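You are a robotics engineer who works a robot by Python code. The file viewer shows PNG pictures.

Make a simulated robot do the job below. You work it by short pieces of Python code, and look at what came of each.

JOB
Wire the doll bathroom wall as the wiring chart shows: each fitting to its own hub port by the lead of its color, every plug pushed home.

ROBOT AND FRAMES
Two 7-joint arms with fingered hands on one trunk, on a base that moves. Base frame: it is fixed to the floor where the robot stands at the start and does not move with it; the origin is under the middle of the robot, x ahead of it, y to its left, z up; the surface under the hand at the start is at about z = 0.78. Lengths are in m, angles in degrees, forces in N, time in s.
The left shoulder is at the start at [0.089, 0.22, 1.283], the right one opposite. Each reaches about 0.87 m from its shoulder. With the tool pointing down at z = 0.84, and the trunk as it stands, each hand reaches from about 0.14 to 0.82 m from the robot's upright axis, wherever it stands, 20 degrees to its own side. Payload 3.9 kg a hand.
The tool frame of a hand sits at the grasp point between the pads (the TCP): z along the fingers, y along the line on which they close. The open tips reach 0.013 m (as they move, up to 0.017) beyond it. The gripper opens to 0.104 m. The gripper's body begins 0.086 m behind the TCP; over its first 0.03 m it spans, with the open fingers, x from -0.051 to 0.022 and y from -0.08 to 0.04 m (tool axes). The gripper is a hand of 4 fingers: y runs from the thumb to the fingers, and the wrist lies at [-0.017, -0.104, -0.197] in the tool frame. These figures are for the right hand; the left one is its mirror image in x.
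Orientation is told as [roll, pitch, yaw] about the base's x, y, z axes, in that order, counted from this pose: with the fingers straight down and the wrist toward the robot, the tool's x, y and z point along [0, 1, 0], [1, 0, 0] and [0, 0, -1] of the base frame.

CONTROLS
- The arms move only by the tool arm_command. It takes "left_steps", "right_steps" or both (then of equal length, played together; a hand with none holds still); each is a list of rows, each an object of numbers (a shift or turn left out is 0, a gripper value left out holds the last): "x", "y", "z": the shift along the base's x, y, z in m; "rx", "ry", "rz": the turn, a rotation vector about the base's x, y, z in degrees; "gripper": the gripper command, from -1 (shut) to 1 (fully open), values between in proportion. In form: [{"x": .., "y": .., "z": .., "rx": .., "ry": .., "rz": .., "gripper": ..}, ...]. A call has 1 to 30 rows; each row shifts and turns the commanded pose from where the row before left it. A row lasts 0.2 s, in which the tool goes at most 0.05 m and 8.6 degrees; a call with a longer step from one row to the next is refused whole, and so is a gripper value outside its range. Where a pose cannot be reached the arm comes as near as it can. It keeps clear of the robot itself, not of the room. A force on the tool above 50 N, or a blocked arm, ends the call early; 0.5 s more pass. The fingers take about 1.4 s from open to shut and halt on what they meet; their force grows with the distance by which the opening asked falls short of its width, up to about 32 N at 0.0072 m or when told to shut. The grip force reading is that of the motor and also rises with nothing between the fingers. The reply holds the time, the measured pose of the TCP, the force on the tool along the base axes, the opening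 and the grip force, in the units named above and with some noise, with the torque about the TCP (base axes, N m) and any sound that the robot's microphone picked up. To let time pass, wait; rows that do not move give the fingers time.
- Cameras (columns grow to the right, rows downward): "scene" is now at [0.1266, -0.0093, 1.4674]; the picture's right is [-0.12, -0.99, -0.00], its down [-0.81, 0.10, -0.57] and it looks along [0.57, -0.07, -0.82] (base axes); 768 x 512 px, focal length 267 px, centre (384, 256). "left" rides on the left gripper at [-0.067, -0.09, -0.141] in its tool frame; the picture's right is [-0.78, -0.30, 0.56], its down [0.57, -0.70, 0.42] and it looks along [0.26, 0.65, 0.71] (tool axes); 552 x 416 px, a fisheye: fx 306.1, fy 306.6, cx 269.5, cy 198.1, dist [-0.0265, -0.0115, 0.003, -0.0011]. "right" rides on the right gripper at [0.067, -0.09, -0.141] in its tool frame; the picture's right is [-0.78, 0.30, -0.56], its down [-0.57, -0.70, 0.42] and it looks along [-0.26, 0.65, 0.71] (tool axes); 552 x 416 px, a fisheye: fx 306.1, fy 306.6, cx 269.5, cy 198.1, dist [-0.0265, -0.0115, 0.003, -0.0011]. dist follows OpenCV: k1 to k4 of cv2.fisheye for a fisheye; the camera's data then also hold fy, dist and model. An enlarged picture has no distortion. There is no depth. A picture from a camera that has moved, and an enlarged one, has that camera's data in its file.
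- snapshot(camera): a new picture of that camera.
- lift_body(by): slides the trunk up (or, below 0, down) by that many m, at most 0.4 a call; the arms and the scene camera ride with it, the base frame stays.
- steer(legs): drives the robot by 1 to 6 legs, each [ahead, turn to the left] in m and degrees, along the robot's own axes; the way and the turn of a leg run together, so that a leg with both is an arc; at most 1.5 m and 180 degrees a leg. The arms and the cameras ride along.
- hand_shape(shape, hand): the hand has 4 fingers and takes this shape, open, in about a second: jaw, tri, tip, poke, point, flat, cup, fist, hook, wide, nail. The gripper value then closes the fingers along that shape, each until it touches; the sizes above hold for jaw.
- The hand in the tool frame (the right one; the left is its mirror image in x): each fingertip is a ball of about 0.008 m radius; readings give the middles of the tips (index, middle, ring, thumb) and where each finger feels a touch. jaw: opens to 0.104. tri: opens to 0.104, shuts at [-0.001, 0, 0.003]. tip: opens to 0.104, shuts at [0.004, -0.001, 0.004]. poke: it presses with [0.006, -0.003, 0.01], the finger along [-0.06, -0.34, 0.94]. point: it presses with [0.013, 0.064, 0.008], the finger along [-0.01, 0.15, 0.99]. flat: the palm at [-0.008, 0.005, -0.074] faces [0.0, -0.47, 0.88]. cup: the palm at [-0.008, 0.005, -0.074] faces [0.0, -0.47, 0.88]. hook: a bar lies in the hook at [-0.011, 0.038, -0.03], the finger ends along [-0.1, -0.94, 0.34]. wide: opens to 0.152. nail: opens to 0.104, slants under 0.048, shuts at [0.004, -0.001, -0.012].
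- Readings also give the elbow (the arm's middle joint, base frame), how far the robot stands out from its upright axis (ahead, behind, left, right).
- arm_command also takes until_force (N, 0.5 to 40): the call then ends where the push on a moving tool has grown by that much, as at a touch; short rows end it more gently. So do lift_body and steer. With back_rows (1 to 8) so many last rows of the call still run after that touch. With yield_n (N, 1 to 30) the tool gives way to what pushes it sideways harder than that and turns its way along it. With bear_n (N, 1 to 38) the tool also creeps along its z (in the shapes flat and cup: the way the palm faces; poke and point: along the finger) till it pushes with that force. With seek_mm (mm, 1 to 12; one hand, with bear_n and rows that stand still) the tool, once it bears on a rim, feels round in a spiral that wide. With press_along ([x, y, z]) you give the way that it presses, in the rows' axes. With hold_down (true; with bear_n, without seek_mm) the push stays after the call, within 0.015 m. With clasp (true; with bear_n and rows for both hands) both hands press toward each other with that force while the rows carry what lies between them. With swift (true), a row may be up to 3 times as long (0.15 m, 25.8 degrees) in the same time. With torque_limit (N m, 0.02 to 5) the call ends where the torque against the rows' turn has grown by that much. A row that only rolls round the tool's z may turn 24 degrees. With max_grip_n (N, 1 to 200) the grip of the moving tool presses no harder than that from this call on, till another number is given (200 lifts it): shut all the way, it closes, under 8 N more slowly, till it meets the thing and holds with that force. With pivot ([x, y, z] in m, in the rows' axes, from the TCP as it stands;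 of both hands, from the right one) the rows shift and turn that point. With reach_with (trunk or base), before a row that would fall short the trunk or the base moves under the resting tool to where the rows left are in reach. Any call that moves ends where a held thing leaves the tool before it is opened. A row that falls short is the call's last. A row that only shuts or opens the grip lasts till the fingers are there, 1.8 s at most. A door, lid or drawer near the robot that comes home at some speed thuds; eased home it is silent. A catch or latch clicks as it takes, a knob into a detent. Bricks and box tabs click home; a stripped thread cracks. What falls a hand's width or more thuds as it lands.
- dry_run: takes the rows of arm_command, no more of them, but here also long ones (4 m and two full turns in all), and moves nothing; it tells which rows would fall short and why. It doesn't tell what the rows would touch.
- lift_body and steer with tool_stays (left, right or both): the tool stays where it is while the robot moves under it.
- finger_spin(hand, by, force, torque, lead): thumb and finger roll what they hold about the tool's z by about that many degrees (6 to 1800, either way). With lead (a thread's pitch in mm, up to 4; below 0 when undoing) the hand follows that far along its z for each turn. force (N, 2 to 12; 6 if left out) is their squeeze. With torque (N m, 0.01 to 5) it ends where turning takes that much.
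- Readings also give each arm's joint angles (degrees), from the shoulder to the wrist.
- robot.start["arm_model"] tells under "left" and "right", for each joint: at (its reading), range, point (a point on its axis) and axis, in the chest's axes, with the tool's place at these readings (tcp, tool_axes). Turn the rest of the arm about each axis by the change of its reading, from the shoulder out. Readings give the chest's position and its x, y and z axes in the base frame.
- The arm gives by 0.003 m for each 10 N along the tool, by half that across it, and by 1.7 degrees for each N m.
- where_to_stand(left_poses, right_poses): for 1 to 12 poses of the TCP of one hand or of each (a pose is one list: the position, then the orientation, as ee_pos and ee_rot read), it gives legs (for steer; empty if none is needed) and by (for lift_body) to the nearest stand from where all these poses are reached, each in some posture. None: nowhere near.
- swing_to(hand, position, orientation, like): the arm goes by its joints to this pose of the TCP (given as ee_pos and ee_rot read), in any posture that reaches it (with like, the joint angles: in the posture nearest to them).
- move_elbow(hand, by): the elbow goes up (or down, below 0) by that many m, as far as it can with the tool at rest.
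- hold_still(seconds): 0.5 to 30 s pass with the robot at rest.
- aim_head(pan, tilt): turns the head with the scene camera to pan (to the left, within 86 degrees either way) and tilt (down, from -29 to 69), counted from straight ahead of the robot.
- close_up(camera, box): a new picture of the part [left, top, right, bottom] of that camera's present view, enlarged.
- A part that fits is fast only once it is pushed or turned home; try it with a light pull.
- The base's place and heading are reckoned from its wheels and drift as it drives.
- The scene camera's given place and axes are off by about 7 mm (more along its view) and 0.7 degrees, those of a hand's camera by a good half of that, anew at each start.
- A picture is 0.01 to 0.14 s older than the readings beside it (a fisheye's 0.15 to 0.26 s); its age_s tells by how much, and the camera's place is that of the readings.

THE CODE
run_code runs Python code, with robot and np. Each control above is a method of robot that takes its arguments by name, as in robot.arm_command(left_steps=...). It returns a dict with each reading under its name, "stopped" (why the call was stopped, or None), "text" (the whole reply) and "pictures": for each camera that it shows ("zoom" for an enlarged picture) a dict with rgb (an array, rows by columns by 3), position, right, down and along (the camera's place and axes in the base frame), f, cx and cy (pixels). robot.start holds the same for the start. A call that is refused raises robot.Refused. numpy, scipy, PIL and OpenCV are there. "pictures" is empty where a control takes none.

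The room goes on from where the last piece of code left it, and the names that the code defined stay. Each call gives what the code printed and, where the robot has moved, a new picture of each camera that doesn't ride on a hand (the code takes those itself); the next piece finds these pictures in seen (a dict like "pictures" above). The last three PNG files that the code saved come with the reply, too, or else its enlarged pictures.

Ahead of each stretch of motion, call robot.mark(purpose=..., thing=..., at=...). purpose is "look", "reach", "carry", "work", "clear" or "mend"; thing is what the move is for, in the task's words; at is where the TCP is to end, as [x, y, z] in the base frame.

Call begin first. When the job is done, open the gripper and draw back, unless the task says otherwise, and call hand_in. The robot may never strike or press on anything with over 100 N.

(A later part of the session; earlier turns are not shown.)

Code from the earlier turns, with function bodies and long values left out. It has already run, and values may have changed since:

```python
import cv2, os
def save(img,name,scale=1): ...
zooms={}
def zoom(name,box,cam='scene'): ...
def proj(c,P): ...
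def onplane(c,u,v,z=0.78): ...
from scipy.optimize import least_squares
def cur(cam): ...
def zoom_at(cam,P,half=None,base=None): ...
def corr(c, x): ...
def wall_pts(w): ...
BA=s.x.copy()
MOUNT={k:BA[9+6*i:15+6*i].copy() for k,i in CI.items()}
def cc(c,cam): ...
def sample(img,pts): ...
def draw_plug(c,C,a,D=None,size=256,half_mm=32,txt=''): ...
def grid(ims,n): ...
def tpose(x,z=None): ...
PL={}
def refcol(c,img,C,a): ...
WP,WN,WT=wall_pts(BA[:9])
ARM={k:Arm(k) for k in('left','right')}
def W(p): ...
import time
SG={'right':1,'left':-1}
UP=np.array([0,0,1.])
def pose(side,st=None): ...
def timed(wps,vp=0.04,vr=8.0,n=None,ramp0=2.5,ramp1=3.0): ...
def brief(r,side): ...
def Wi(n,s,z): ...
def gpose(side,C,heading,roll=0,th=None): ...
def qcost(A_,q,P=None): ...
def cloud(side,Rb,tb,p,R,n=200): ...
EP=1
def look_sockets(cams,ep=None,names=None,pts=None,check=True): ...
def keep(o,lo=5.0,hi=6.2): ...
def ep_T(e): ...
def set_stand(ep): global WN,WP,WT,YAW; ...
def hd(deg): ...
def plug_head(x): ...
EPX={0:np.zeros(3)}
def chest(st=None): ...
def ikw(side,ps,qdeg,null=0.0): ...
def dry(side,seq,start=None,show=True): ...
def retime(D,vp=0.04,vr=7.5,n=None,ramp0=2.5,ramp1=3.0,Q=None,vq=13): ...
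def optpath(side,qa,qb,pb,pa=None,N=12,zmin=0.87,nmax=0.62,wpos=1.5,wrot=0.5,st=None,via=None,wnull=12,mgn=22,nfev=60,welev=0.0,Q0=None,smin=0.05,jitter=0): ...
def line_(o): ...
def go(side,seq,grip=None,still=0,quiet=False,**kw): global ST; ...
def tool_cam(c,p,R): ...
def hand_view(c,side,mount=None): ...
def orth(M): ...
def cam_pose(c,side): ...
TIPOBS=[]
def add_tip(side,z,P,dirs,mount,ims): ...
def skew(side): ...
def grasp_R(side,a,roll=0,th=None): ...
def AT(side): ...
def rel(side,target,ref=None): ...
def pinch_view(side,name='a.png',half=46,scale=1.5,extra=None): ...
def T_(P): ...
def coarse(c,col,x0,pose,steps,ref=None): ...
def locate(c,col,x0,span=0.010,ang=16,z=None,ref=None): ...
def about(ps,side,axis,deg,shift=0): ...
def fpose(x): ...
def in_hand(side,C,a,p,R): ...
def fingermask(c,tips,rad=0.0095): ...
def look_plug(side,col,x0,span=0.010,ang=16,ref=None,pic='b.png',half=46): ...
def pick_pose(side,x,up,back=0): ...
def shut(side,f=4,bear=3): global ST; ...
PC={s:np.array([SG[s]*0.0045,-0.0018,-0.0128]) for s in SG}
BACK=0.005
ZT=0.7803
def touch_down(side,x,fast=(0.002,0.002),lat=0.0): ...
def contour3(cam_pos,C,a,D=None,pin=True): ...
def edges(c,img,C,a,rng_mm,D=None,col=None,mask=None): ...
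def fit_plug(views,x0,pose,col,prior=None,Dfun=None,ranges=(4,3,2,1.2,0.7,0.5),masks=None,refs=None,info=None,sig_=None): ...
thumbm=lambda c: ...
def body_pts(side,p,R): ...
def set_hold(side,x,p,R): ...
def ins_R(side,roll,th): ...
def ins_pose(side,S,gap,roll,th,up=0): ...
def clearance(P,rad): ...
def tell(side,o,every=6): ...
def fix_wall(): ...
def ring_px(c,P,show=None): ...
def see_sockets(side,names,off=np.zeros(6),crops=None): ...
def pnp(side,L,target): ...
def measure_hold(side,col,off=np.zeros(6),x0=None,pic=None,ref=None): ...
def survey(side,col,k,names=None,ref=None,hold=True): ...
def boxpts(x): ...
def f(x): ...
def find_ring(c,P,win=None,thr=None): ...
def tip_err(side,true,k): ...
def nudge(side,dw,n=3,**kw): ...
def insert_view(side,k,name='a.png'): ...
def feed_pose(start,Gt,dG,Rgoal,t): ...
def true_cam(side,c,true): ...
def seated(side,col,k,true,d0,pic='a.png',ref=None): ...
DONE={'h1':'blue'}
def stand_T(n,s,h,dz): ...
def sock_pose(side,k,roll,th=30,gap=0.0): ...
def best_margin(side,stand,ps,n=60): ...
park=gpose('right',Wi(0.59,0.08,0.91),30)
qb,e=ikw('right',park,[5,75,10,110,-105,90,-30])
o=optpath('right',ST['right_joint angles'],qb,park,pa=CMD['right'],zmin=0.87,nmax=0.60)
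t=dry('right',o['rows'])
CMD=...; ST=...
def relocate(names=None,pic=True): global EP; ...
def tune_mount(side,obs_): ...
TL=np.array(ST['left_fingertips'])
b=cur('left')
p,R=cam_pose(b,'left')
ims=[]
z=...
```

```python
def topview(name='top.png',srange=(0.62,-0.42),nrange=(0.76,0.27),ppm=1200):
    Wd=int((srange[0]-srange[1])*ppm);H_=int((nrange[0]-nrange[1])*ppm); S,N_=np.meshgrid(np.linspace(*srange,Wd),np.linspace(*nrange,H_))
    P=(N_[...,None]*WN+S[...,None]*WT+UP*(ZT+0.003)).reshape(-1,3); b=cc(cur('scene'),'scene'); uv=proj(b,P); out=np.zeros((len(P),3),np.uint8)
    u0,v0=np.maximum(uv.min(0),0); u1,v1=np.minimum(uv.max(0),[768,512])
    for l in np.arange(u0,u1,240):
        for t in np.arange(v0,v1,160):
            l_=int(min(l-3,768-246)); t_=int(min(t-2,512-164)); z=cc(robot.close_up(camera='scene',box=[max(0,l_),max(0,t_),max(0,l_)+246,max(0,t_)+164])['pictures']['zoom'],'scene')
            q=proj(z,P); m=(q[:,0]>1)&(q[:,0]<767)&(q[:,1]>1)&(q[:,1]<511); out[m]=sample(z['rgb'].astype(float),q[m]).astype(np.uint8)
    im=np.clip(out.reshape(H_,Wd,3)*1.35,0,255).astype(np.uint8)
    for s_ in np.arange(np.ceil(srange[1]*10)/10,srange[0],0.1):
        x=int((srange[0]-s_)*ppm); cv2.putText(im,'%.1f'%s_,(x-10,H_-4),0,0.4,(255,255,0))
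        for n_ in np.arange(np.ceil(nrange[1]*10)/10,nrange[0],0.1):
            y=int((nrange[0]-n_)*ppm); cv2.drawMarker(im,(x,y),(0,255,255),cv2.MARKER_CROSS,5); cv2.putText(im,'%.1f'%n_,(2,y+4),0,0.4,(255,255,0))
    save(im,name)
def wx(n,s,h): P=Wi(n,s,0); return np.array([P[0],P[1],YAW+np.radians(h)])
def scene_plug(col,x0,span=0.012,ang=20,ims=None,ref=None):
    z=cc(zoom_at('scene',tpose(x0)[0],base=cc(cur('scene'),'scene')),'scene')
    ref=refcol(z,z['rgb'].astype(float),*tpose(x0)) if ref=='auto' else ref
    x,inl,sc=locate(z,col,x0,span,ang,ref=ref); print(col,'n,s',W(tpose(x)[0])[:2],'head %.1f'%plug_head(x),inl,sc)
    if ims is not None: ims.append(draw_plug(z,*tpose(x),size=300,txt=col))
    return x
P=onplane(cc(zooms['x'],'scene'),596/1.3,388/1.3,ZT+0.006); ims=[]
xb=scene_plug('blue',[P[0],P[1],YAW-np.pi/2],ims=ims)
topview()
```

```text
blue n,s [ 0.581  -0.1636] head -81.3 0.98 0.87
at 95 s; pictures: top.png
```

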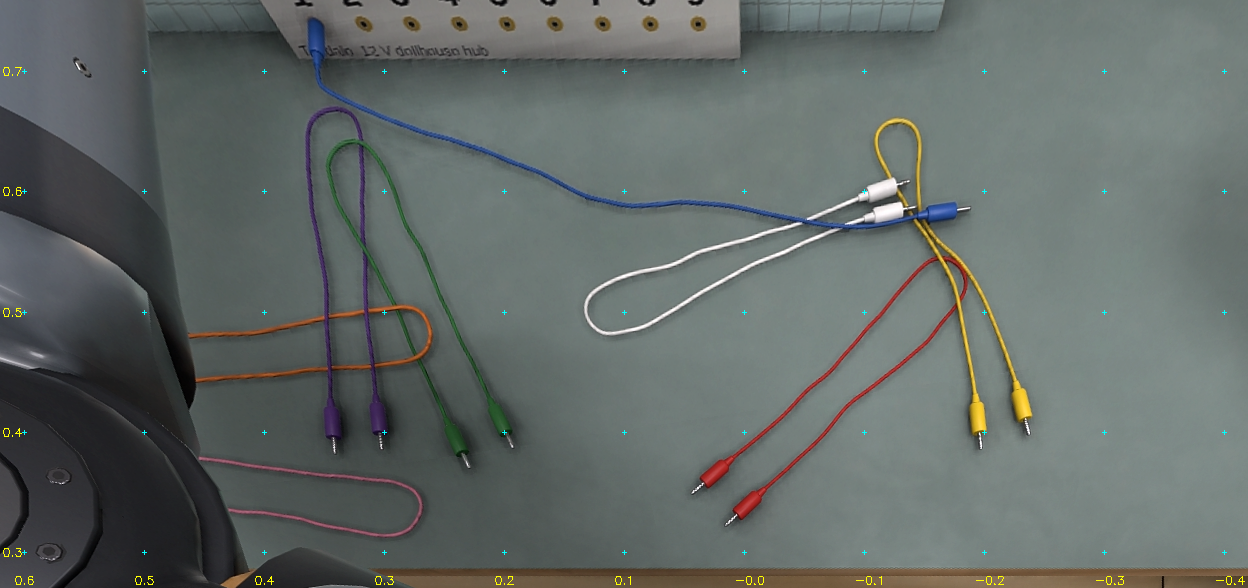

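```python
def famlist(side,ps,qref,n=120,top=4,sep=55,lo=8):
    Rb,tb=chest(); q,m,ez=cloud(side,Rb,tb,*ps,n=n); q=np.degrees(q); out=[]
    if not len(q): return out
    sc=np.minimum(m,30)-0.10*np.linalg.norm(q-np.array(qref),axis=1)
    for i in np.argsort(-sc):
        if m[i]<lo or any(np.abs(q[i]-o).max()<sep for o in out): continue
        out.append(q[i])
        if len(out)>=top: break
    return out
def plan(side,qa,pa,pb,top=3,verbose=False,good=3.5,**kw):
    C=[]
    for qb in famlist(side,pb,qa,top=top):
        o=optpath(side,qa,qb,pb,pa=pa,**kw); o['score']=o['cost']+200*o['simerr']+0.04*len(o['rows'])+100*max(0,0.012-min(o['clear']['wall'],o['clear']['lamps']))+0.1*max(0,15-qcost(ARM[side],np.radians(o['qend'])).min()); C.append(o)
        if verbose: print('    ',line_(o))
    return sorted(C,key=lambda o:o['score'])
def plan2(side,p1,p2,kw1={},kw2={},top=3):
    """reach p1, looking ahead to p2"""
    best=None; seen_=[]
    for o in plan(side,ST[side+'_joint angles'],CMD[side],p1,top=top+1,**kw1):
        if any(np.abs(o['qend']-s_).max()<25 for s_ in seen_) or (best and o['score']>best[0]-1.5): continue
        seen_.append(o['qend']); nx=plan(side,o['qend'],p1,p2,top=top,**kw2)
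        if not nx: continue
        tot=o['score']+nx[0]['score']; print('  reach',line_(o),'\n     then',line_(nx[0]))
        if best is None or tot<best[0]: best=(tot,o,nx[0])
    return best[1],best[2]
def pick_pose(side,x,up,back=0,th=None,lat=0,grip_back=None):
    C,a=tpose(x); gb=BACK if grip_back is None else grip_back
    return gpose(side,np.r_[C[:2],ZT+up]-a*(gb+back)+np.cross(UP,a)*SG[side]*lat,plug_head(x),0,None if th is None else np.radians(th))
t0=time.time()
hov=pick_pose('left',xb,0.05,0.02,th=8); xr=wx(0.585,0.43,-5); lay=pick_pose('left',xr,0.04,0,th=8)
o1,o2=plan2('left',hov,lay,dict(zmin=0.86,nmax=0.62),dict(zmin=0.89,nmax=0.60,welev=0.8)); tell('left',o1); tell('left',o2); dry('left',o1['rows']+o2['rows']); print(time.time()-t0)
```

```text
  reach ('cost 1.2 mg 4 rows 13 simerr 0.000', [41, 28, -64, 92, 15, -96, 121], [41, 28, -64, 92, 14, -96, 121], 0.039) 
     then ('cost 1.0 mg 18 rows 18 simerr 0.000', [-8, 68, -15, 97, 37, -95, 146], [-8, 68, -15, 97, 37, -96, 146], 0.029)
cost 1.17 margin 4 {'wall': 0.09, 'lamps': 0.063, 'hub': 0.142, 'room': 0.275, 'table': 0.039}
     [ 0.506 -0.11   1.196] head -135 elev -25 [  64   50  -34  129   58 -111   71]
     [ 0.533 -0.129  1.156] head -131 elev -20 [  60   49  -37  125   52 -104   74]
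     [ 0.553 -0.141  1.117] head -127 elev -17 [ 56  48 -41 122  46 -98  77]
     [ 0.567 -0.148  1.079] head -122 elev -15 [ 53  46 -44 119  41 -95  81]
     [ 0.577 -0.151  1.044] head -117 elev -15 [ 51  44 -47 116  36 -94  86]
     [ 0.583 -0.153  1.01 ] head -112 elev -14 [ 49  42 -51 113  32 -93  91]
     [ 0.587 -0.153  0.976] head -106 elev -14 [ 48  40 -53 110  28 -93  97]
     [ 0.59  -0.152  0.943] head -100 elev -14 [ 46  38 -56 106  25 -93 102]
     [ 0.589 -0.15   0.909] head -94 elev -15 [ 45  35 -59 102  21 -94 108]
     [ 0.585 -0.146  0.872] head -88 elev -16 [ 43  32 -61  98  18 -95 114]
     [ 0.577 -0.139  0.83 ] head -81 elev -17 [ 41  28 -64  92  15 -96 121]
cost 0.97 margin 18 {'wall': 0.066, 'lamps': 0.036, 'hub': 0.093, 'room': 0.251, 'table': 0.029}
     [ 0.577 -0.139  0.83 ] head -81 elev -17 [ 41  28 -64  92  14 -96 121]
     [ 0.593 -0.092  0.868] head -77 elev -10 [ 35  38 -58 104  13 -95 124]
     [ 0.6   -0.039  0.896] head -72 elev -5 [ 29  46 -51 114  13 -95 127]
     [0.6   0.019 0.906] head -66 elev -3 [ 22  54 -46 120  14 -94 130]
     [0.6   0.079 0.907] head -60 elev -3 [ 15  60 -39 124  16 -94 134]
     [0.6   0.138 0.906] head -52 elev -4 [  8  65 -33 126  18 -94 137]
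     [0.6   0.196 0.906] head -44 elev -6 [  1  69 -27 125  21 -94 140]
     [0.602 0.253 0.906] head -36 elev -8 [ -3  72 -21 123  25 -96 142]
     [0.604 0.311 0.895] head -26 elev -10 [ -7  72 -17 117  29 -97 144]
     [0.598 0.371 0.864] head -16 elev -13 [ -8  71 -15 109  33 -96 145]
     [0.58 0.43 0.82] head -5 elev -17 [ -8  68 -15  97  37 -95 146]
every row is in reach
11.83055329322815
at 95 s; pictures: scene
```

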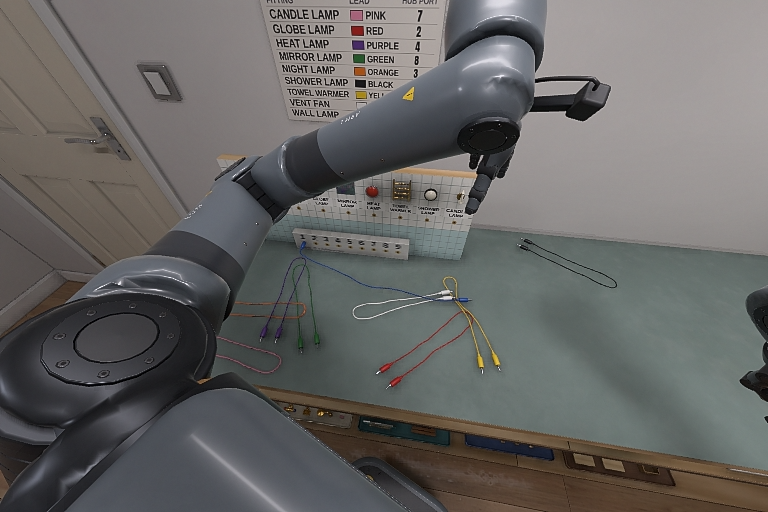

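```python
import inspect, time
names=[k for k,v in globals().items() if callable(v) and getattr(v,'__module__',None) in (None,'__main__','builtins') and not k.startswith('_')]
print(names)
r=robot.snapshot(camera='scene')
save(r['pictures']['scene']['rgb'],'scene.png') if 'save' in globals() else None
```

```text
['save', 'zoom', 'ray', 'proj', 'onplane', 'tri', 'meta', 'cur', 'zoom_at', 'brass', 'find_ring', 'f', 'corr', 'wall_pts', 'res', 'cc', 'basis', 'contour3', 'sample', 'edges', 'fit_plug', 'draw_plug', 'grid', 'tpose', 'chroma', 'plugness', 'refcol', 'Arm', 'rotvec', 'rpy2R', 'R2rpy', 'to_tool_plane', 'W', 'S_', 'L_', 'grasp_R', 'bfk', 'bik', 'stand_T', 'targets', 'reach', 'margins', 'pose', 'dense', 'timed', 'to_rows', 'brief', 'track', 'Wi', 'hd', 'gpose', 'yaw_way', 'plug_head', 'sim', 'pk', 'so', 'qcost', 'btrack', 'postures', 'carry_seq', 'show', 'cloud', 'showb', 'look_sockets', 'keep', 'ep_T', 'groups', 'bundle', 'set_stand', 'resid', 'recorr', 'refit', 'chest', 'fkw', 'body_pts', 'clearance', 'path_clear', 'jpath', 'pairs', 'fams', 'ikw', 'dry', 'optpath', 'mixp', 'retime', 'tell', 'ctrl_sim', 'line_', 'go', 'circle', 'tool_cam', 'hand_view', 'fit_ball', 'orth', 'cam_pose', 'add_tip', 'skew', 'AT', 'rel', 'pinch_view', 'T_', 'coarse', 'locate', 'about', 'fpose', 'in_hand', 'fingermask', 'look_plug', 'pick_pose', 'touch_down', 'shut', 'thumbm', 'set_hold', 'ins_R', 'ins_pose', 'fix_wall', 'ring_px', 'see_sockets', 'pnp', 'measure_hold', 'survey', 'boxpts', 'tip_err', 'nudge', 'insert_view', 'feed_pose', 'true_cam', 'seated', 'sock_pose', 'best_margin', 'relocate', 'tune_mount', 'topview', 'wx', 'scene_plug', 'famlist', 'plan', 'plan2']
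save (img, name, scale=1)
zoom (name, box, cam='scene')
ray (c, u, v)
proj (c, P)
onplane (c, u, v, z=0.78)
tri (rays)
meta (c)
cur (cam)
zoom_at (cam, P, half=None, base=None)
brass (rgb)
find_ring (c, P, win=None, thr=None)
corr (c, x)
wall_pts (w)
res (x, O)
cc (c, cam)
basis (a)
contour3 (cam_pos, C, a, D=None, pin=True)
sample (img, pts)
edges (c, img, C, a, rng_mm, D=None, col=None, mask=None)
fit_plug (views, x0, pose, col, prior=None, Dfun=None, ranges=(4, 3, 2, 1.2, 0.7, 0.5), masks=None, refs=None, info=None, sig_=None)
draw_plug (c, C, a, D=None, size=256, half_mm=32, txt='')
grid (ims, n)
tpose (x, z=None)
chroma (x)
plugness (S, ref, col)
refcol (c, img, C, a)
Arm (side)
rotvec (R)
rpy2R (rpy)
R2rpy (R)
to_tool_plane (c, u, v, x)
W (p)
S_ (n)
L_ (n)
grasp_R (side, a, roll=0, th=None)
bfk (A_, q)
bik (A_, p, R, q, it=50, margin=8, elbow_min=22)
stand_T (n, s, h, dz)
targets (side)
reach (side, stands, T)
margins (side, st, T, names)
pose (side, st=None)
dense (wps, blend=0.35)
timed (wps, vp=0.04, vr=8.0, n=None, ramp0=2.5, ramp1=3.0)
to_rows (start, seq, grip=None)
brief (r, side)
track (side, seq, st=None, q=None)
Wi (n, s, z)
hd (deg)
gpose (side, C, heading, roll=0, th=None)
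yaw_way (side, C0, h0, C1, h1, zc, r0=0, r1=0, th0=None, th1=None, step=50)
plug_head (x)
sim (side, stand, q, legs, start)
pk (col, i, wrap=0)
so (k, roll=0)
qcost (A_, q, P=None)
btrack (A_, seq, q, iters=4)
postures (side, Rb, tb, seq, n=160)
carry_seq (side, C0, h0, C1, h1, roll)
show (side, stand, C0, h0, k, roll, name='')
cloud (side, Rb, tb, p, R, n=200)
showb (side, stand, C0, h0, k, roll, name='', top=2)
look_sockets (cams, ep=None, names=None, pts=None, check=True)
keep (o, lo=5.0, hi=6.2)
ep_T (e)
groups (O)
bundle (O, verbose=True, last=6)
set_stand (ep)
resid (o)
recorr (c, cam, old)
refit (col, i, cams=('scene',), x0=None, ranges=(4, 3, 2, 1.2, 0.7, 0.5), ims=None)
chest (st=None)
fkw (side, qdeg, st=None)
body_pts (side, p, R)
clearance (P, rad)
path_clear (side, seq, Ps=None)
jpath (side, qa, qb, n=20, verbose=False)
pairs (side, pa, pb, q_now=None, n=300, top=3)
fams (side, ps, n=400, sep=0.5, lo=3)
ikw (side, ps, qdeg, null=0.0)
dry (side, seq, start=None, show=True)
optpath (side, qa, qb, pb, pa=None, N=12, zmin=0.87, nmax=0.62, wpos=1.5, wrot=0.5, st=None, via=None, wnull=12, mgn=22, nfev=60, welev=0.0, Q0=None, smin=0.05, jitter=0)
mixp (a, b, t)
retime (D, vp=0.04, vr=7.5, n=None, ramp0=2.5, ramp1=3.0, Q=None, vq=13)
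tell (side, o, every=6)
ctrl_sim (side, seq, q, st=None, gain=0.05, rest=array([0.1745, 0.4363, 0.1745, 1.5708, 0.    , 0.    , 0.    ]))
line_ (o)
circle (im, c, P, r, col=(255, 255, 0))
tool_cam (c, p, R)
hand_view (c, side, mount=None)
fit_ball (c, P0, dirs, r0=0.008, rng_=0.004)
orth (M)
cam_pose (c, side)
add_tip (side, z, P, dirs, mount, ims)
skew (side)
AT (side)
rel (side, target, ref=None)
pinch_view (side, name='a.png', half=46, scale=1.5, extra=None)
T_ (P)
coarse (c, col, x0, pose, steps, ref=None)
locate (c, col, x0, span=0.01, ang=16, z=None, ref=None)
about (ps, side, axis, deg, shift=0)
fpose (x)
in_hand (side, C, a, p, R)
fingermask (c, tips, rad=0.0095)
look_plug (side, col, x0, span=0.01, ang=16, ref=None, pic='b.png', half=46)
pick_pose (side, x, up, back=0, th=None, lat=0, grip_back=None)
touch_down (side, x, fast=(0.002, 0.002), lat=0.0)
shut (side, f=4, bear=3)
thumbm (c)
set_hold (side, x, p, R)
ins_R (side, roll, th)
ins_pose (side, S, gap, roll, th, up=0)
fix_wall ()
ring_px (c, P, show=None)
see_sockets (side, names, off=array([0., 0., 0., 0., 0., 0.]), crops=None)
pnp (side, L, target)
measure_hold (side, col, off=array([0., 0., 0., 0., 0., 0.]), x0=None, pic=None, ref=None)
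survey (side, col, k, names=None, ref=None, hold=True)
boxpts (x)
tip_err (side, true, k)
nudge (side, dw, n=3, **kw)
insert_view (side, k, name='a.png')
feed_pose (start, Gt, dG, Rgoal, t)
true_cam (side, c, true)
seated (side, col, k, true, d0, pic='a.png', ref=None)
sock_pose (side, k, roll, th=30, gap=0.0)
best_margin (side, stand, ps, n=60)
relocate (names=None, pic=True)
tune_mount (side, obs_)
topview (name='top.png', srange=(0.62, -0.42), nrange=(0.76, 0.27), ppm=1200)
wx (n, s, h)
scene_plug (col, x0, span=0.012, ang=20, ims=None, ref=None)
famlist (side, ps, qref, n=120, top=4, sep=55, lo=8)
plan (side, qa, pa, pb, top=3, verbose=False, good=3.5, **kw)
plan2 (side, p1, p2, kw1={}, kw2={}, top=3)
at 95 s; pictures: scene.png
```

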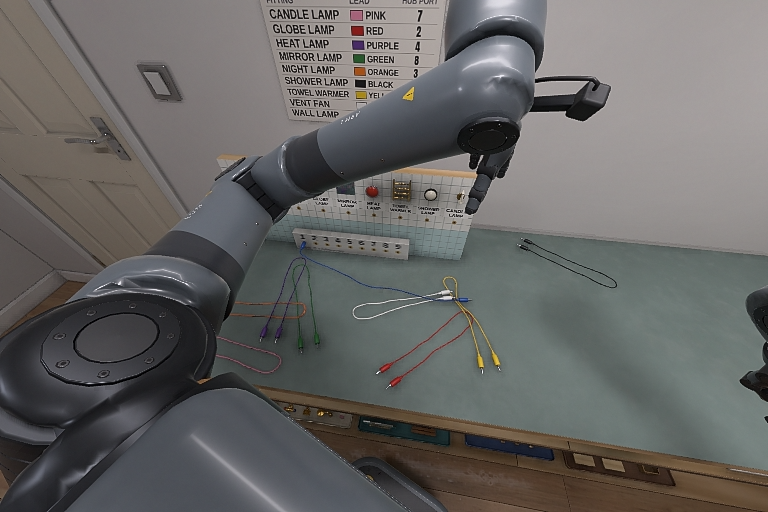

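```python
print(line_(o1)); print(line_(o2)); print(xb,xr)
```

```text
('cost 1.2 mg 4 rows 13 simerr 0.000', [41, 28, -64, 92, 15, -96, 121], [41, 28, -64, 92, 14, -96, 121], 0.039)
('cost 1.0 mg 18 rows 18 simerr 0.000', [-8, 68, -15, 97, 37, -95, 146], [-8, 68, -15, 97, 37, -96, 146], 0.029)
[ 0.4664 -0.3831 -1.8319] [ 0.7084  0.159  -0.5004]
at 95 s; pictures: none, as the robot has not moved
```

```python
ims=[]; xb=scene_plug('blue',xb,ims=ims)
z=zoom_at('scene',tpose(xb)[0]-hd(plug_head(xb))*0.025,base=cc(cur('scene'),'scene')); save(z['rgb'],'a.png',1.3)
topview()
tell('left',o1); print(W(hov[0]+hov[1]@PC['left']), W(tpose(xb)[0]))
tell('left',o2)
```

```text
blue n,s [ 0.581  -0.1636] head -81.2 0.98 0.86
cost 1.17 margin 4 {'wall': 0.09, 'lamps': 0.063, 'hub': 0.142, 'room': 0.275, 'table': 0.039}
     [ 0.506 -0.11   1.196] head -135 elev -25 [  64   50  -34  129   58 -111   71]
     [ 0.533 -0.129  1.156] head -131 elev -20 [  60   49  -37  125   52 -104   74]
     [ 0.553 -0.141  1.117] head -127 elev -17 [ 56  48 -41 122  46 -98  77]
     [ 0.567 -0.148  1.079] head -122 elev -15 [ 53  46 -44 119  41 -95  81]
     [ 0.577 -0.151  1.044] head -117 elev -15 [ 51  44 -47 116  36 -94  86]
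     [ 0.583 -0.153  1.01 ] head -112 elev -14 [ 49  42 -51 113  32 -93  91]
     [ 0.587 -0.153  0.976] head -106 elev -14 [ 48  40 -53 110  28 -93  97]
     [ 0.59  -0.152  0.943] head -100 elev -14 [ 46  38 -56 106  25 -93 102]
     [ 0.589 -0.15   0.909] head -94 elev -15 [ 45  35 -59 102  21 -94 108]
     [ 0.585 -0.146  0.872] head -88 elev -16 [ 43  32 -61  98  18 -95 114]
     [ 0.577 -0.139  0.83 ] head -81 elev -17 [ 41  28 -64  92  15 -96 121]
[ 0.5772 -0.1389  0.8303] [ 0.581  -0.1636  0.7863]
cost 0.97 margin 18 {'wall': 0.066, 'lamps': 0.036, 'hub': 0.093, 'room': 0.251, 'table': 0.029}
     [ 0.577 -0.139  0.83 ] head -81 elev -17 [ 41  28 -64  92  14 -96 121]
     [ 0.593 -0.092  0.868] head -77 elev -10 [ 35  38 -58 104  13 -95 124]
     [ 0.6   -0.039  0.896] head -72 elev -5 [ 29  46 -51 114  13 -95 127]
     [0.6   0.019 0.906] head -66 elev -3 [ 22  54 -46 120  14 -94 130]
     [0.6   0.079 0.907] head -60 elev -3 [ 15  60 -39 124  16 -94 134]
     [0.6   0.138 0.906] head -52 elev -4 [  8  65 -33 126  18 -94 137]
     [0.6   0.196 0.906] head -44 elev -6 [  1  69 -27 125  21 -94 140]
     [0.602 0.253 0.906] head -36 elev -8 [ -3  72 -21 123  25 -96 142]
     [0.604 0.311 0.895] head -26 elev -10 [ -7  72 -17 117  29 -97 144]
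     [0.598 0.371 0.864] head -16 elev -13 [ -8  71 -15 109  33 -96 145]
     [0.58 0.43 0.82] head -5 elev -17 [ -8  68 -15  97  37 -95 146]
at 95 s; pictures: a.png, top.png
```

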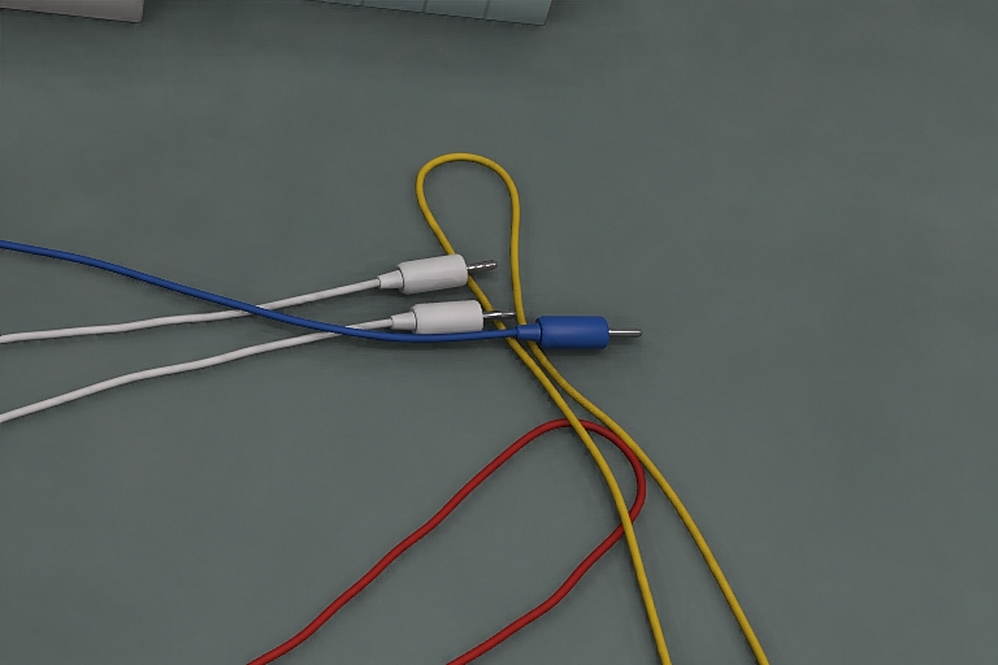

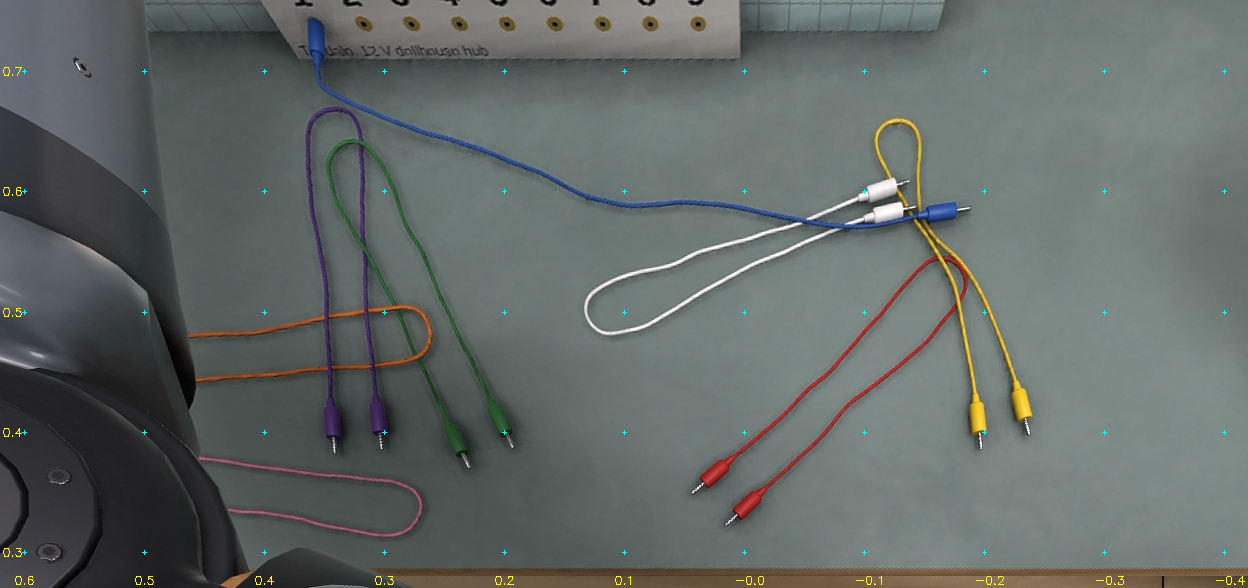

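```python
side='left'
robot.mark(purpose='reach',thing='blue lead, free plug',at=[float(v) for v in hov[0]])
ST=robot.hand_shape(shape='nail',hand='left'); brief(ST,'left')
print(dry('left',o1['rows']))
r=go('left',o1['rows'],grip=-0.55)
print(r['left_fingertips'])
x,inl,sc=look_plug('left','blue',xb,pic='b.png')
save(cur('left')['rgb'],'a.png',1.5)
```

```text
t 95.9 stop None | left [0.4238, -0.3023, 1.1833] [0.0, 0.1, -45.2] F [-0.2, 0.4, -0.2] open 0.0983 grip 0.1 q [64.0, 50.0, -33.8, 128.7, 58.4, -111.2, 71.2]
every row is in reach
every row is in reach
t 99.1 stop None | left [0.4734, -0.3561, 0.8148] [-7.8, 1.7, 8.1] F [-0.8, 0.1, 0.3] open 0.0235 grip 0.1 q [44.7, 30.7, -68.6, 93.2, 19.2, -95.4, 124.6]
    ["left joints allow a turn about the tool's z of: [360.0, -70.0]"]
    off cmd mm [-0.5 -0.  -2.2] deg [ 0.16 -0.02  0.1 ]
[[-0.009, 0.0179, -0.0117], [0.011, -0.0027, -0.045], [0.0298, -0.0067, -0.0538], [-0.0011, -0.0207, -0.0125]]
plug [ 0.4651 -0.3816] head -81.2 inl 0.98 sc 0.9 | pinch rel (fwd,left,up) mm [-24.8  -0.2  47.1]
at 99 s; pictures: scene, b.png, a.png
```

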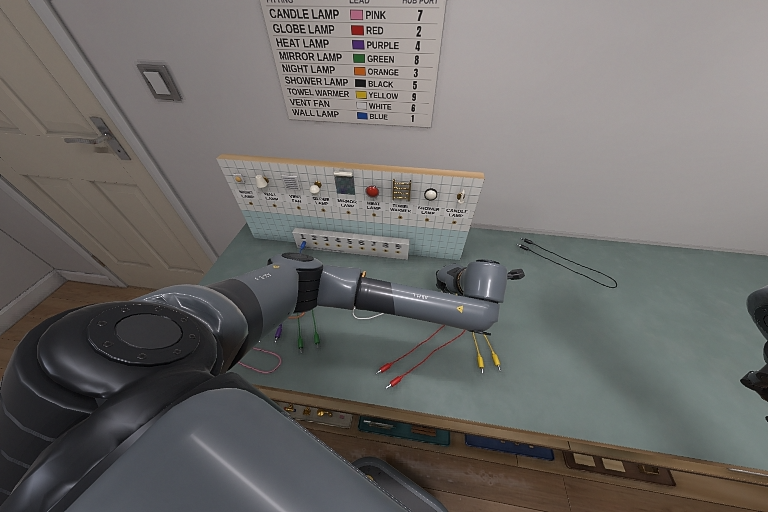

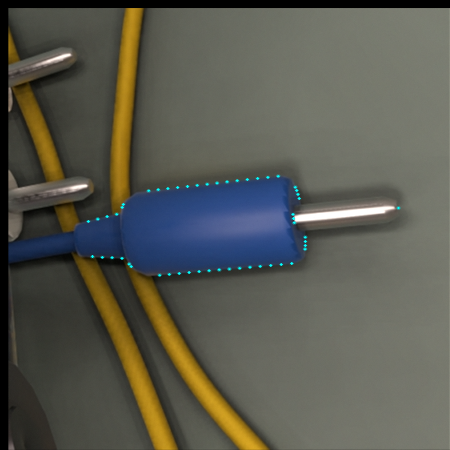

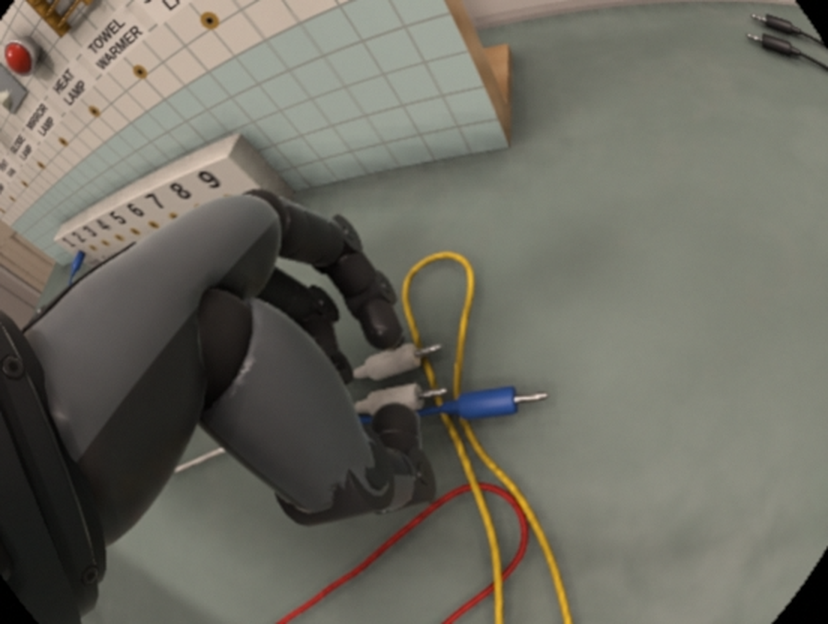

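```python
def touch_down(side,x,fast=(0.002,0.002),lat=0.0,gb=None):
    p,R=cam_pose(cur(side),side); tg=pick_pose(side,x,0,lat=lat,grip_back=gb); d=np.r_[(tg[0]+tg[1]@PC[side]-p-R@PC[side])[:2],0]
    p0,R_0=CMD[side]; seq=[(p0+d*min(1,(k+1)/2)-UP*s_,R_0) for k,s_ in enumerate(np.cumsum(list(fast)+[0.0012]*9))]
    r=go(side,seq,until_force=2.5); p,R=cam_pose(cur(side),side); print('   pinch height mm %.1f'%(((p+R@PC[side])[2]-ZT)*1000),'torque',r[side+'_wrist_torque']); return r
xb=x
tg=rel('left',pick_pose('left',xb,0.018,th=8,lat=-0.0015,grip_back=-0.003))
mid=(tg[0]+UP*0.014,tg[1])
robot.mark(purpose='reach',thing='blue lead, free plug',at=[float(v) for v in tg[0]-UP*0.009])
r=go('left',timed([CMD['left'],mid,tg],vp=0.015),grip=-0.63)
x,inl,sc=look_plug('left','blue',xb,span=0.004,ang=8,pic='b.png')
z,p,R,tips=pinch_view('left'); C,a=tpose(x); print([((t-C)@a,(t-C)@np.cross(UP,a),t[2]-ZT) for t in tips[[0,3]]])
```

```text
t 100.7 stop None | left [0.4683, -0.3843, 0.788] [-8.1, 2.0, 8.1] F [0.8, -0.6, 0.7] open 0.0193 grip 0.0 q [46.2, 24.3, -70.4, 83.0, 18.4, -90.9, 125.1]
    ["left joints allow a turn about the tool's z of: [190.0, -80.0]"]
    off cmd mm [-0.2 -0.8  0.1] deg [0.05 0.21 0.23]
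plug [ 0.465  -0.3829] head -81.2 inl 0.77 sc 0.64 | pinch rel (fwd,left,up) mm [ 3.7  1.6 21.2]
[(np.float64(0.0009331496388656229), np.float64(0.020785230953377407), np.float64(0.020472033030736858)), (np.float64(0.00728983441671568), np.float64(-0.01548716145713327), np.float64(0.022058257306486362))]
at 101 s; pictures: scene, b.png, a.png
```

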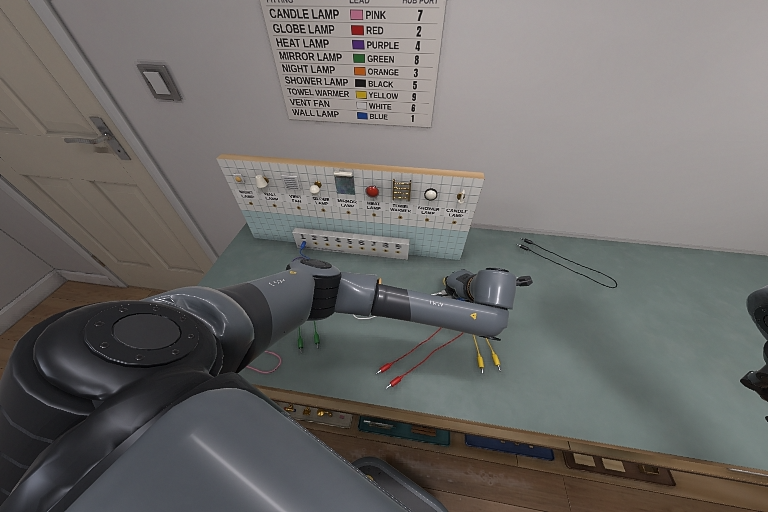

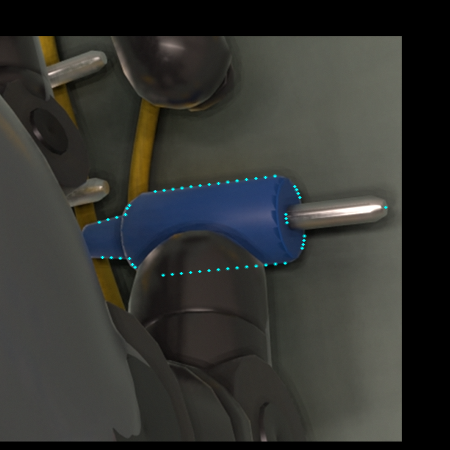

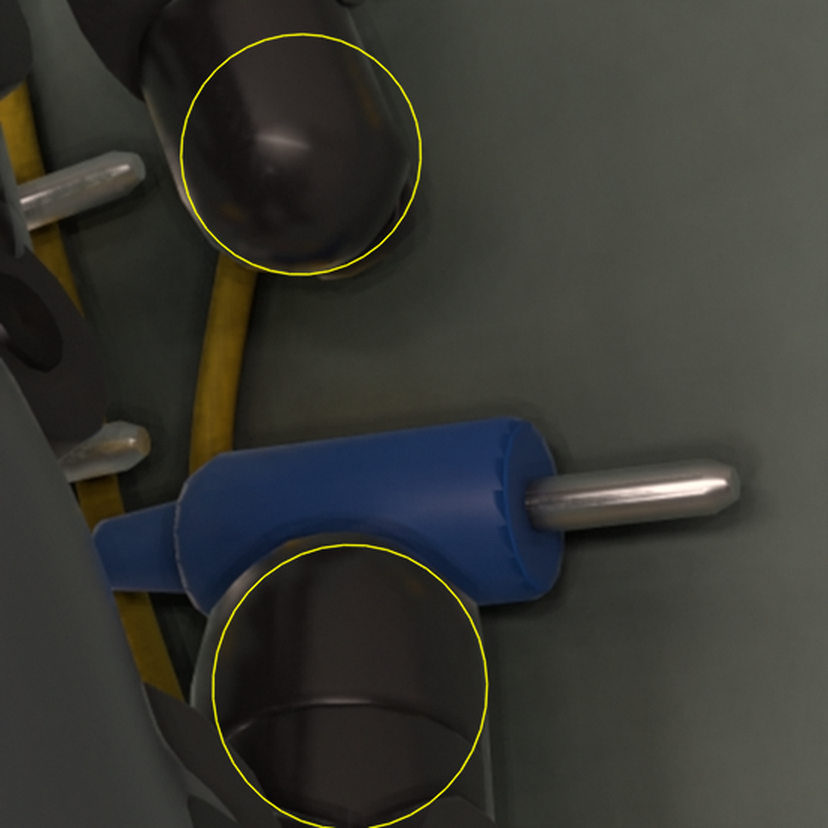

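```python
xb=x
r=touch_down('left',xb,fast=(0.003,0.003,0.002),lat=-0.001,gb=-0.002)
if r['stopped']:
    p,R=cam_pose(cur('left'),'left'); h=(p+R@PC['left'])[2]-ZT
    if h<0.0115: r=shut('left',5,2.5)
z,p,R,tips=pinch_view('left')
```

```text
t 103.3 stop stopped in row 11 (left hand): the force on the tool changed by as much as was asked; the commanded pose now lies on the row's line, as far along as the tool got | left [0.4688, -0.3836, 0.7765] [-8.1, 2.0, 8.1] F [-0.9, -0.2, 0.9] open 0.0203 grip 0.0 q [45.6, 23.7, -71.0, 81.2, 17.6, -89.4, 125.4]
    ['left_touch: [[-0.005, 0.0155, -0.0052], -, -, -]', "left joints allow a turn about the tool's z of: [180.0, -80.0]", "stopped in row 11 (left hand): the force on the tool changed by as much as was asked; the commanded pose now lies on the row's line, as far along as the tool got"]
    off cmd mm [0. 0. 0.] deg [0. 0. 0.]
   pinch height mm 9.6 torque [0.0, 0.03, -0.01]
t 104.8 stop None | left [0.469, -0.3838, 0.7764] [-8.2, 2.0, 8.1] F [-0.2, -0.9, 2.8] open 0.007 grip 4.6 q [45.6, 23.6, -71.1, 81.0, 17.6, -89.3, 125.4]
    ['left_mean force: [0.61, 0.0, 1.89]', 'left_touch: [[-0.0052, 0.0066, -0.0088], -, -, [-0.0032, -0.0069, -0.0127]]', 'right_mean force: [0.09, -0.27, -0.16]', "left joints allow a turn about the tool's z of: [180.0, -80.0]"]
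[[-0.008, 0.0087, -0.0124], [0.0107, -0.003, -0.0518], [0.0304, -0.0072, -0.0603], [-0.0001, -0.0143, -0.0143]]
   pinch height mm 9.5
at 105 s; pictures: scene, a.png
```

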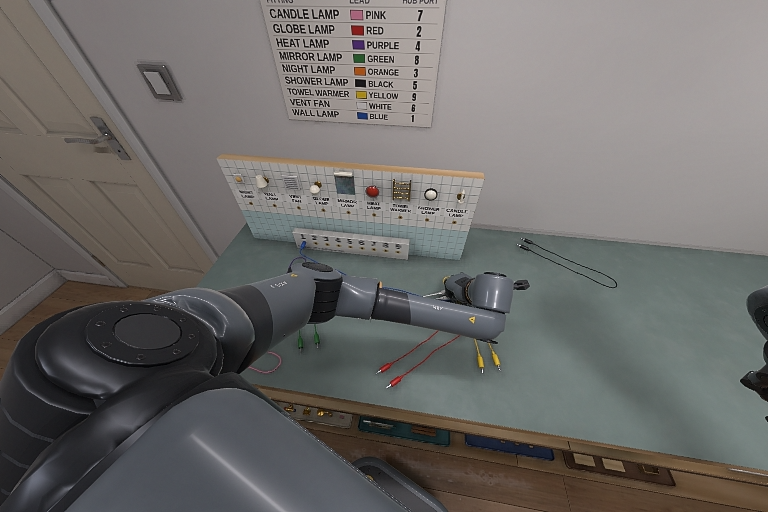

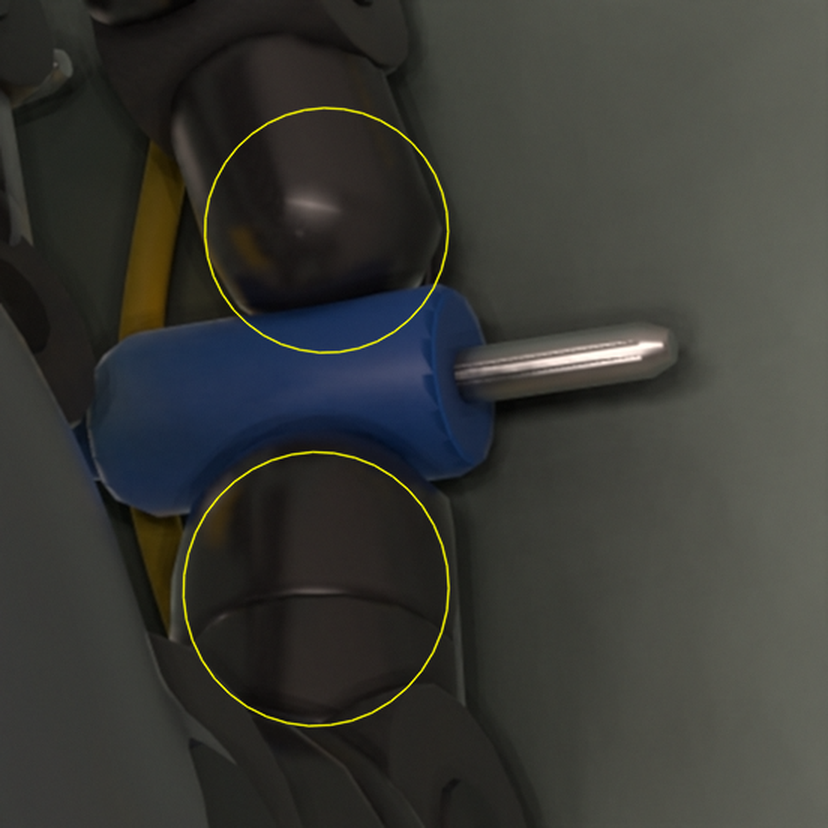

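```python
def lift_seq(side,h=0.03): 
    p,R=CMD[side]; return [(p+UP*z,R) for z in (0.002,0.006,0.013,0.022,0.034) if z<=h+0.005]
ls=lift_seq('left'); q1,_=ikw('left',ls[-1],ST['left_joint angles'])
pb=pick_pose('left',xr,0.024,th=8,grip_back=-0.003)
C_=plan('left',q1,ls[-1],pb,zmin=0.89,nmax=0.60,verbose=True); o2=C_[0]
rows=ls+retime(o2['seq'],Q=o2['Q'],ramp0=1.5,ramp1=4,vp=0.035)
t=dry('left',rows); tell('left',o2)
if t.startswith('every'):
    robot.mark(purpose='carry',thing='blue lead, free plug (to a clear spot for a slanted grip)',at=[float(v) for v in pb[0]])
    r=go('left',rows,grip=-1,max_grip_n=8)
    z,p,R,tips=pinch_view('left'); save(cur('left')['rgb'],'b.png',1.5)
```

```text
('cost 0.9 mg 19 rows 19 simerr 0.000', [-2, 73, -25, 95, 42, -91, 150], [-3, 73, -25, 95, 42, -91, 150], 0.013)
     ('cost 0.9 mg 19 rows 19 simerr 0.000', [-2, 73, -25, 95, 42, -91, 150], [-3, 73, -25, 95, 42, -91, 150], 0.013)
     ('cost 5.3 mg 21 rows 42 simerr 0.000', [59, 89, -103, 78, -105, 66, -36], [59, 89, -103, 78, -105, 66, -35], 0.013)
every row is in reach
cost 0.90 margin 19 {'wall': 0.058, 'lamps': 0.022, 'hub': 0.092, 'room': 0.243, 'table': 0.013}
     [ 0.584 -0.166  0.824] head -81 elev -17 [ 47  25 -69  86  19 -94 124]
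     [ 0.597 -0.117  0.865] head -78 elev -11 [ 42  36 -61 100  21 -95 124]
     [ 0.602 -0.061  0.896] head -75 elev -8 [ 37  46 -54 111  24 -95 125]
     [0.602 0.    0.907] head -70 elev -7 [ 30  55 -48 118  27 -95 127]
     [0.601 0.064 0.91 ] head -64 elev -8 [ 23  62 -42 122  30 -95 129]
     [0.602 0.128 0.91 ] head -57 elev -10 [ 16  69 -36 124  33 -95 132]
     [0.602 0.189 0.91 ] head -48 elev -12 [ 10  74 -30 124  36 -95 135]
     [0.603 0.249 0.907] head -39 elev -14 [  5  78 -26 121  39 -96 139]
     [0.605 0.309 0.894] head -28 elev -16 [  1  79 -24 116  41 -96 142]
     [0.602 0.369 0.856] head -17 elev -17 [ -1  77 -24 106  42 -94 146]
     [0.588 0.43  0.804] head -5 elev -17 [ -2  73 -25  95  42 -91 150]
t 110.6 stop None | left [0.7081, 0.1592, 0.7885] [-7.6, 1.5, 84.3] F [-0.5, 0.2, -0.3] open 0.0056 grip 8.4 q [-2.7, 71.8, -24.3, 94.4, 41.3, -91.5, 149.3]
    ['left_touch: [[-0.0064, 0.0032, -0.0102], -, -, [-0.0021, -0.0082, -0.0118]]', "left joints allow a turn about the tool's z of: [360.0, -50.0]"]
    off cmd mm [-0.4 -0.  -2.5] deg [0.27 0.33 0.01]
at 111 s; pictures: scene, a.png, b.png
```

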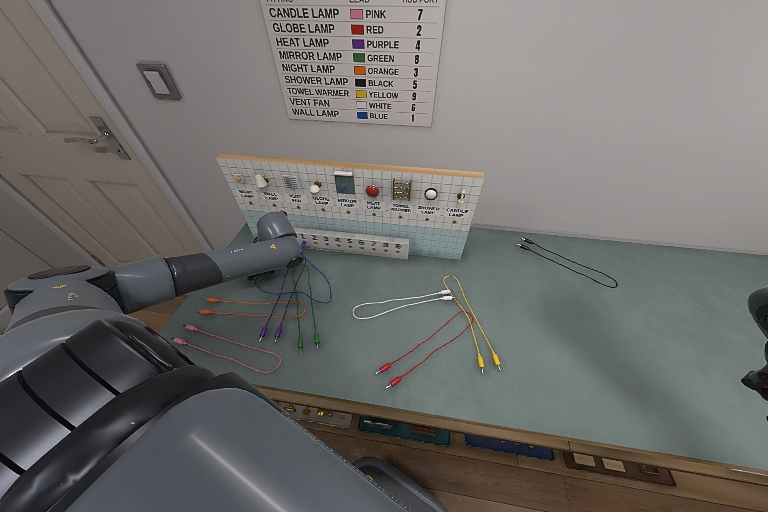

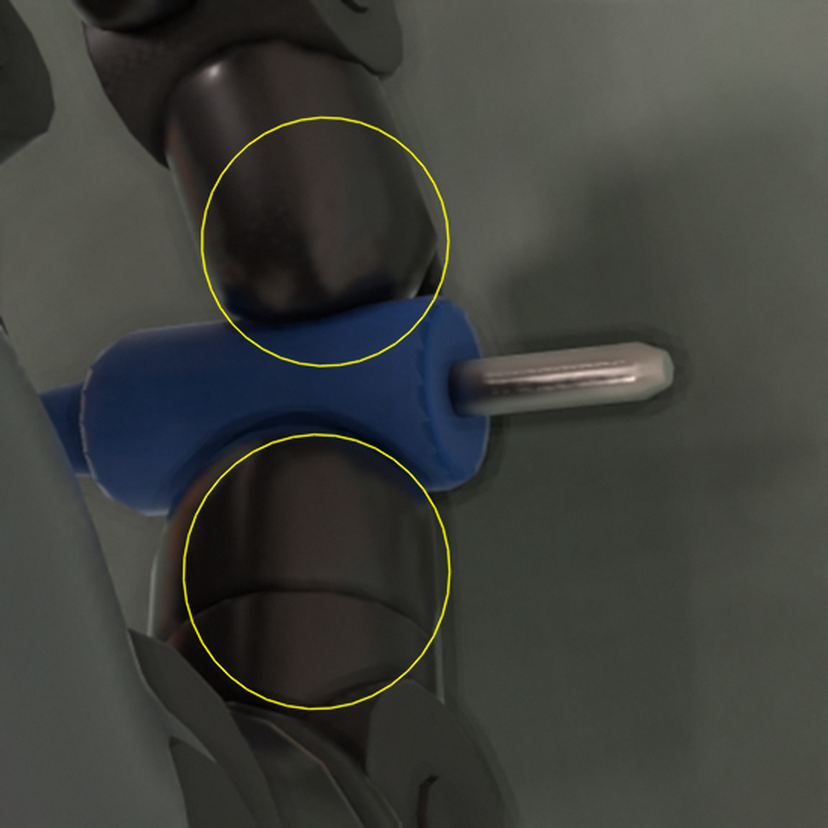

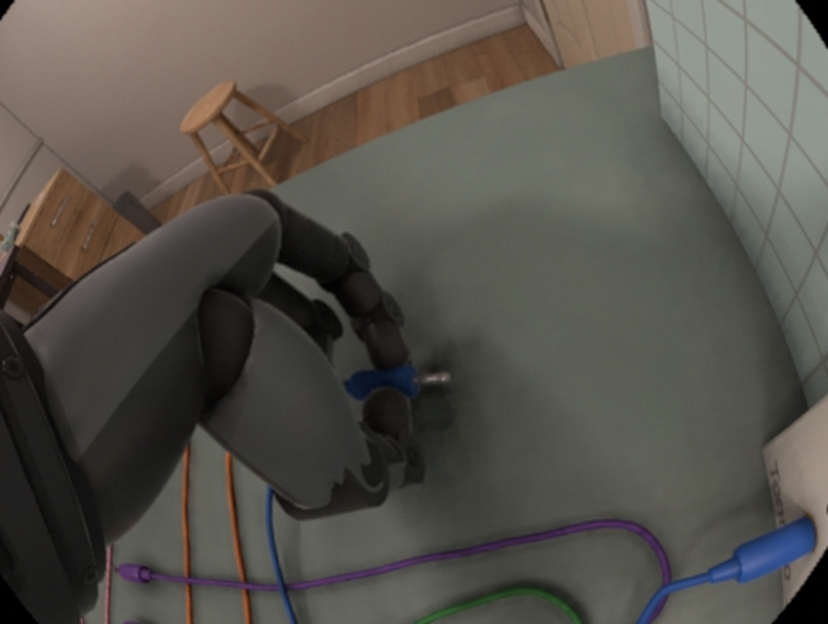

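```python
p0,R_0=CMD['left']
r=go('left',[(p0-UP*s_,R_0) for s_ in np.cumsum([0.003,0.003,0.002]+[0.0012]*8)],until_force=1.5)
p,R=cam_pose(cur('left'),'left'); print('pinch h',((p+R@PC['left'])[2]-ZT)*1000)
if r['stopped']:
    r=go('left',[CMD['left']],grip=-0.62,max_grip_n=5)
    m=p+R@PC['left']; x0=np.r_[(m-hd(-5)*0.003)[:2],YAW+np.radians(-3)]
    x,inl,sc=look_plug('left','blue',x0,span=0.006,ang=16,pic='b.png')
    save(cur('left')['rgb'],'a.png',1.5)
```

```text
t 113.0 stop stopped in row 10 (left hand): the force on the tool changed by as much as was asked; the commanded pose now lies on the row's line, as far along as the tool got | left [0.7068, 0.1594, 0.7755] [-7.7, 1.2, 84.1] F [-0.6, -0.2, 1.3] open 0.0059 grip 7.9 q [-1.5, 70.8, -26.7, 92.5, 40.5, -89.9, 149.8]
    ['left_touch: [[-0.0054, 0.0027, -0.0112], -, -, [-0.0026, -0.0081, -0.011]]', "left joints allow a turn about the tool's z of: [360.0, -60.0]", "stopped in row 10 (left hand): the force on the tool changed by as much as was asked; the commanded pose now lies on the row's line, as far along as the tool got"]
    off cmd mm [0. 0. 0.] deg [0. 0. 0.]
pinch h 9.296016419702347
t 114.5 stop None | left [0.7068, 0.1596, 0.7753] [-7.7, 1.2, 84.1] F [0.6, -0.2, 0.0] open 0.0217 grip 4.8 q [-1.5, 70.8, -26.8, 92.4, 40.5, -89.9, 149.7]
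    ['left_mean force: [0.1, 0.38, 0.85]', 'left_touch: [[-0.0039, 0.0121, -0.0049], -, -, -]', 'right_mean force: [0.13, 0.14, 0.18]', "left joints allow a turn about the tool's z of: [360.0, -60.0]"]
    off cmd mm [ 0.   0.2 -0.2] deg [0. 0. 0.]
plug [0.7055 0.1598] head 25.5 inl 0.83 sc 0.56 | pinch rel (fwd,left,up) mm [ 4.  -2.3  9.2]
at 115 s; pictures: scene, b.png, a.png
```

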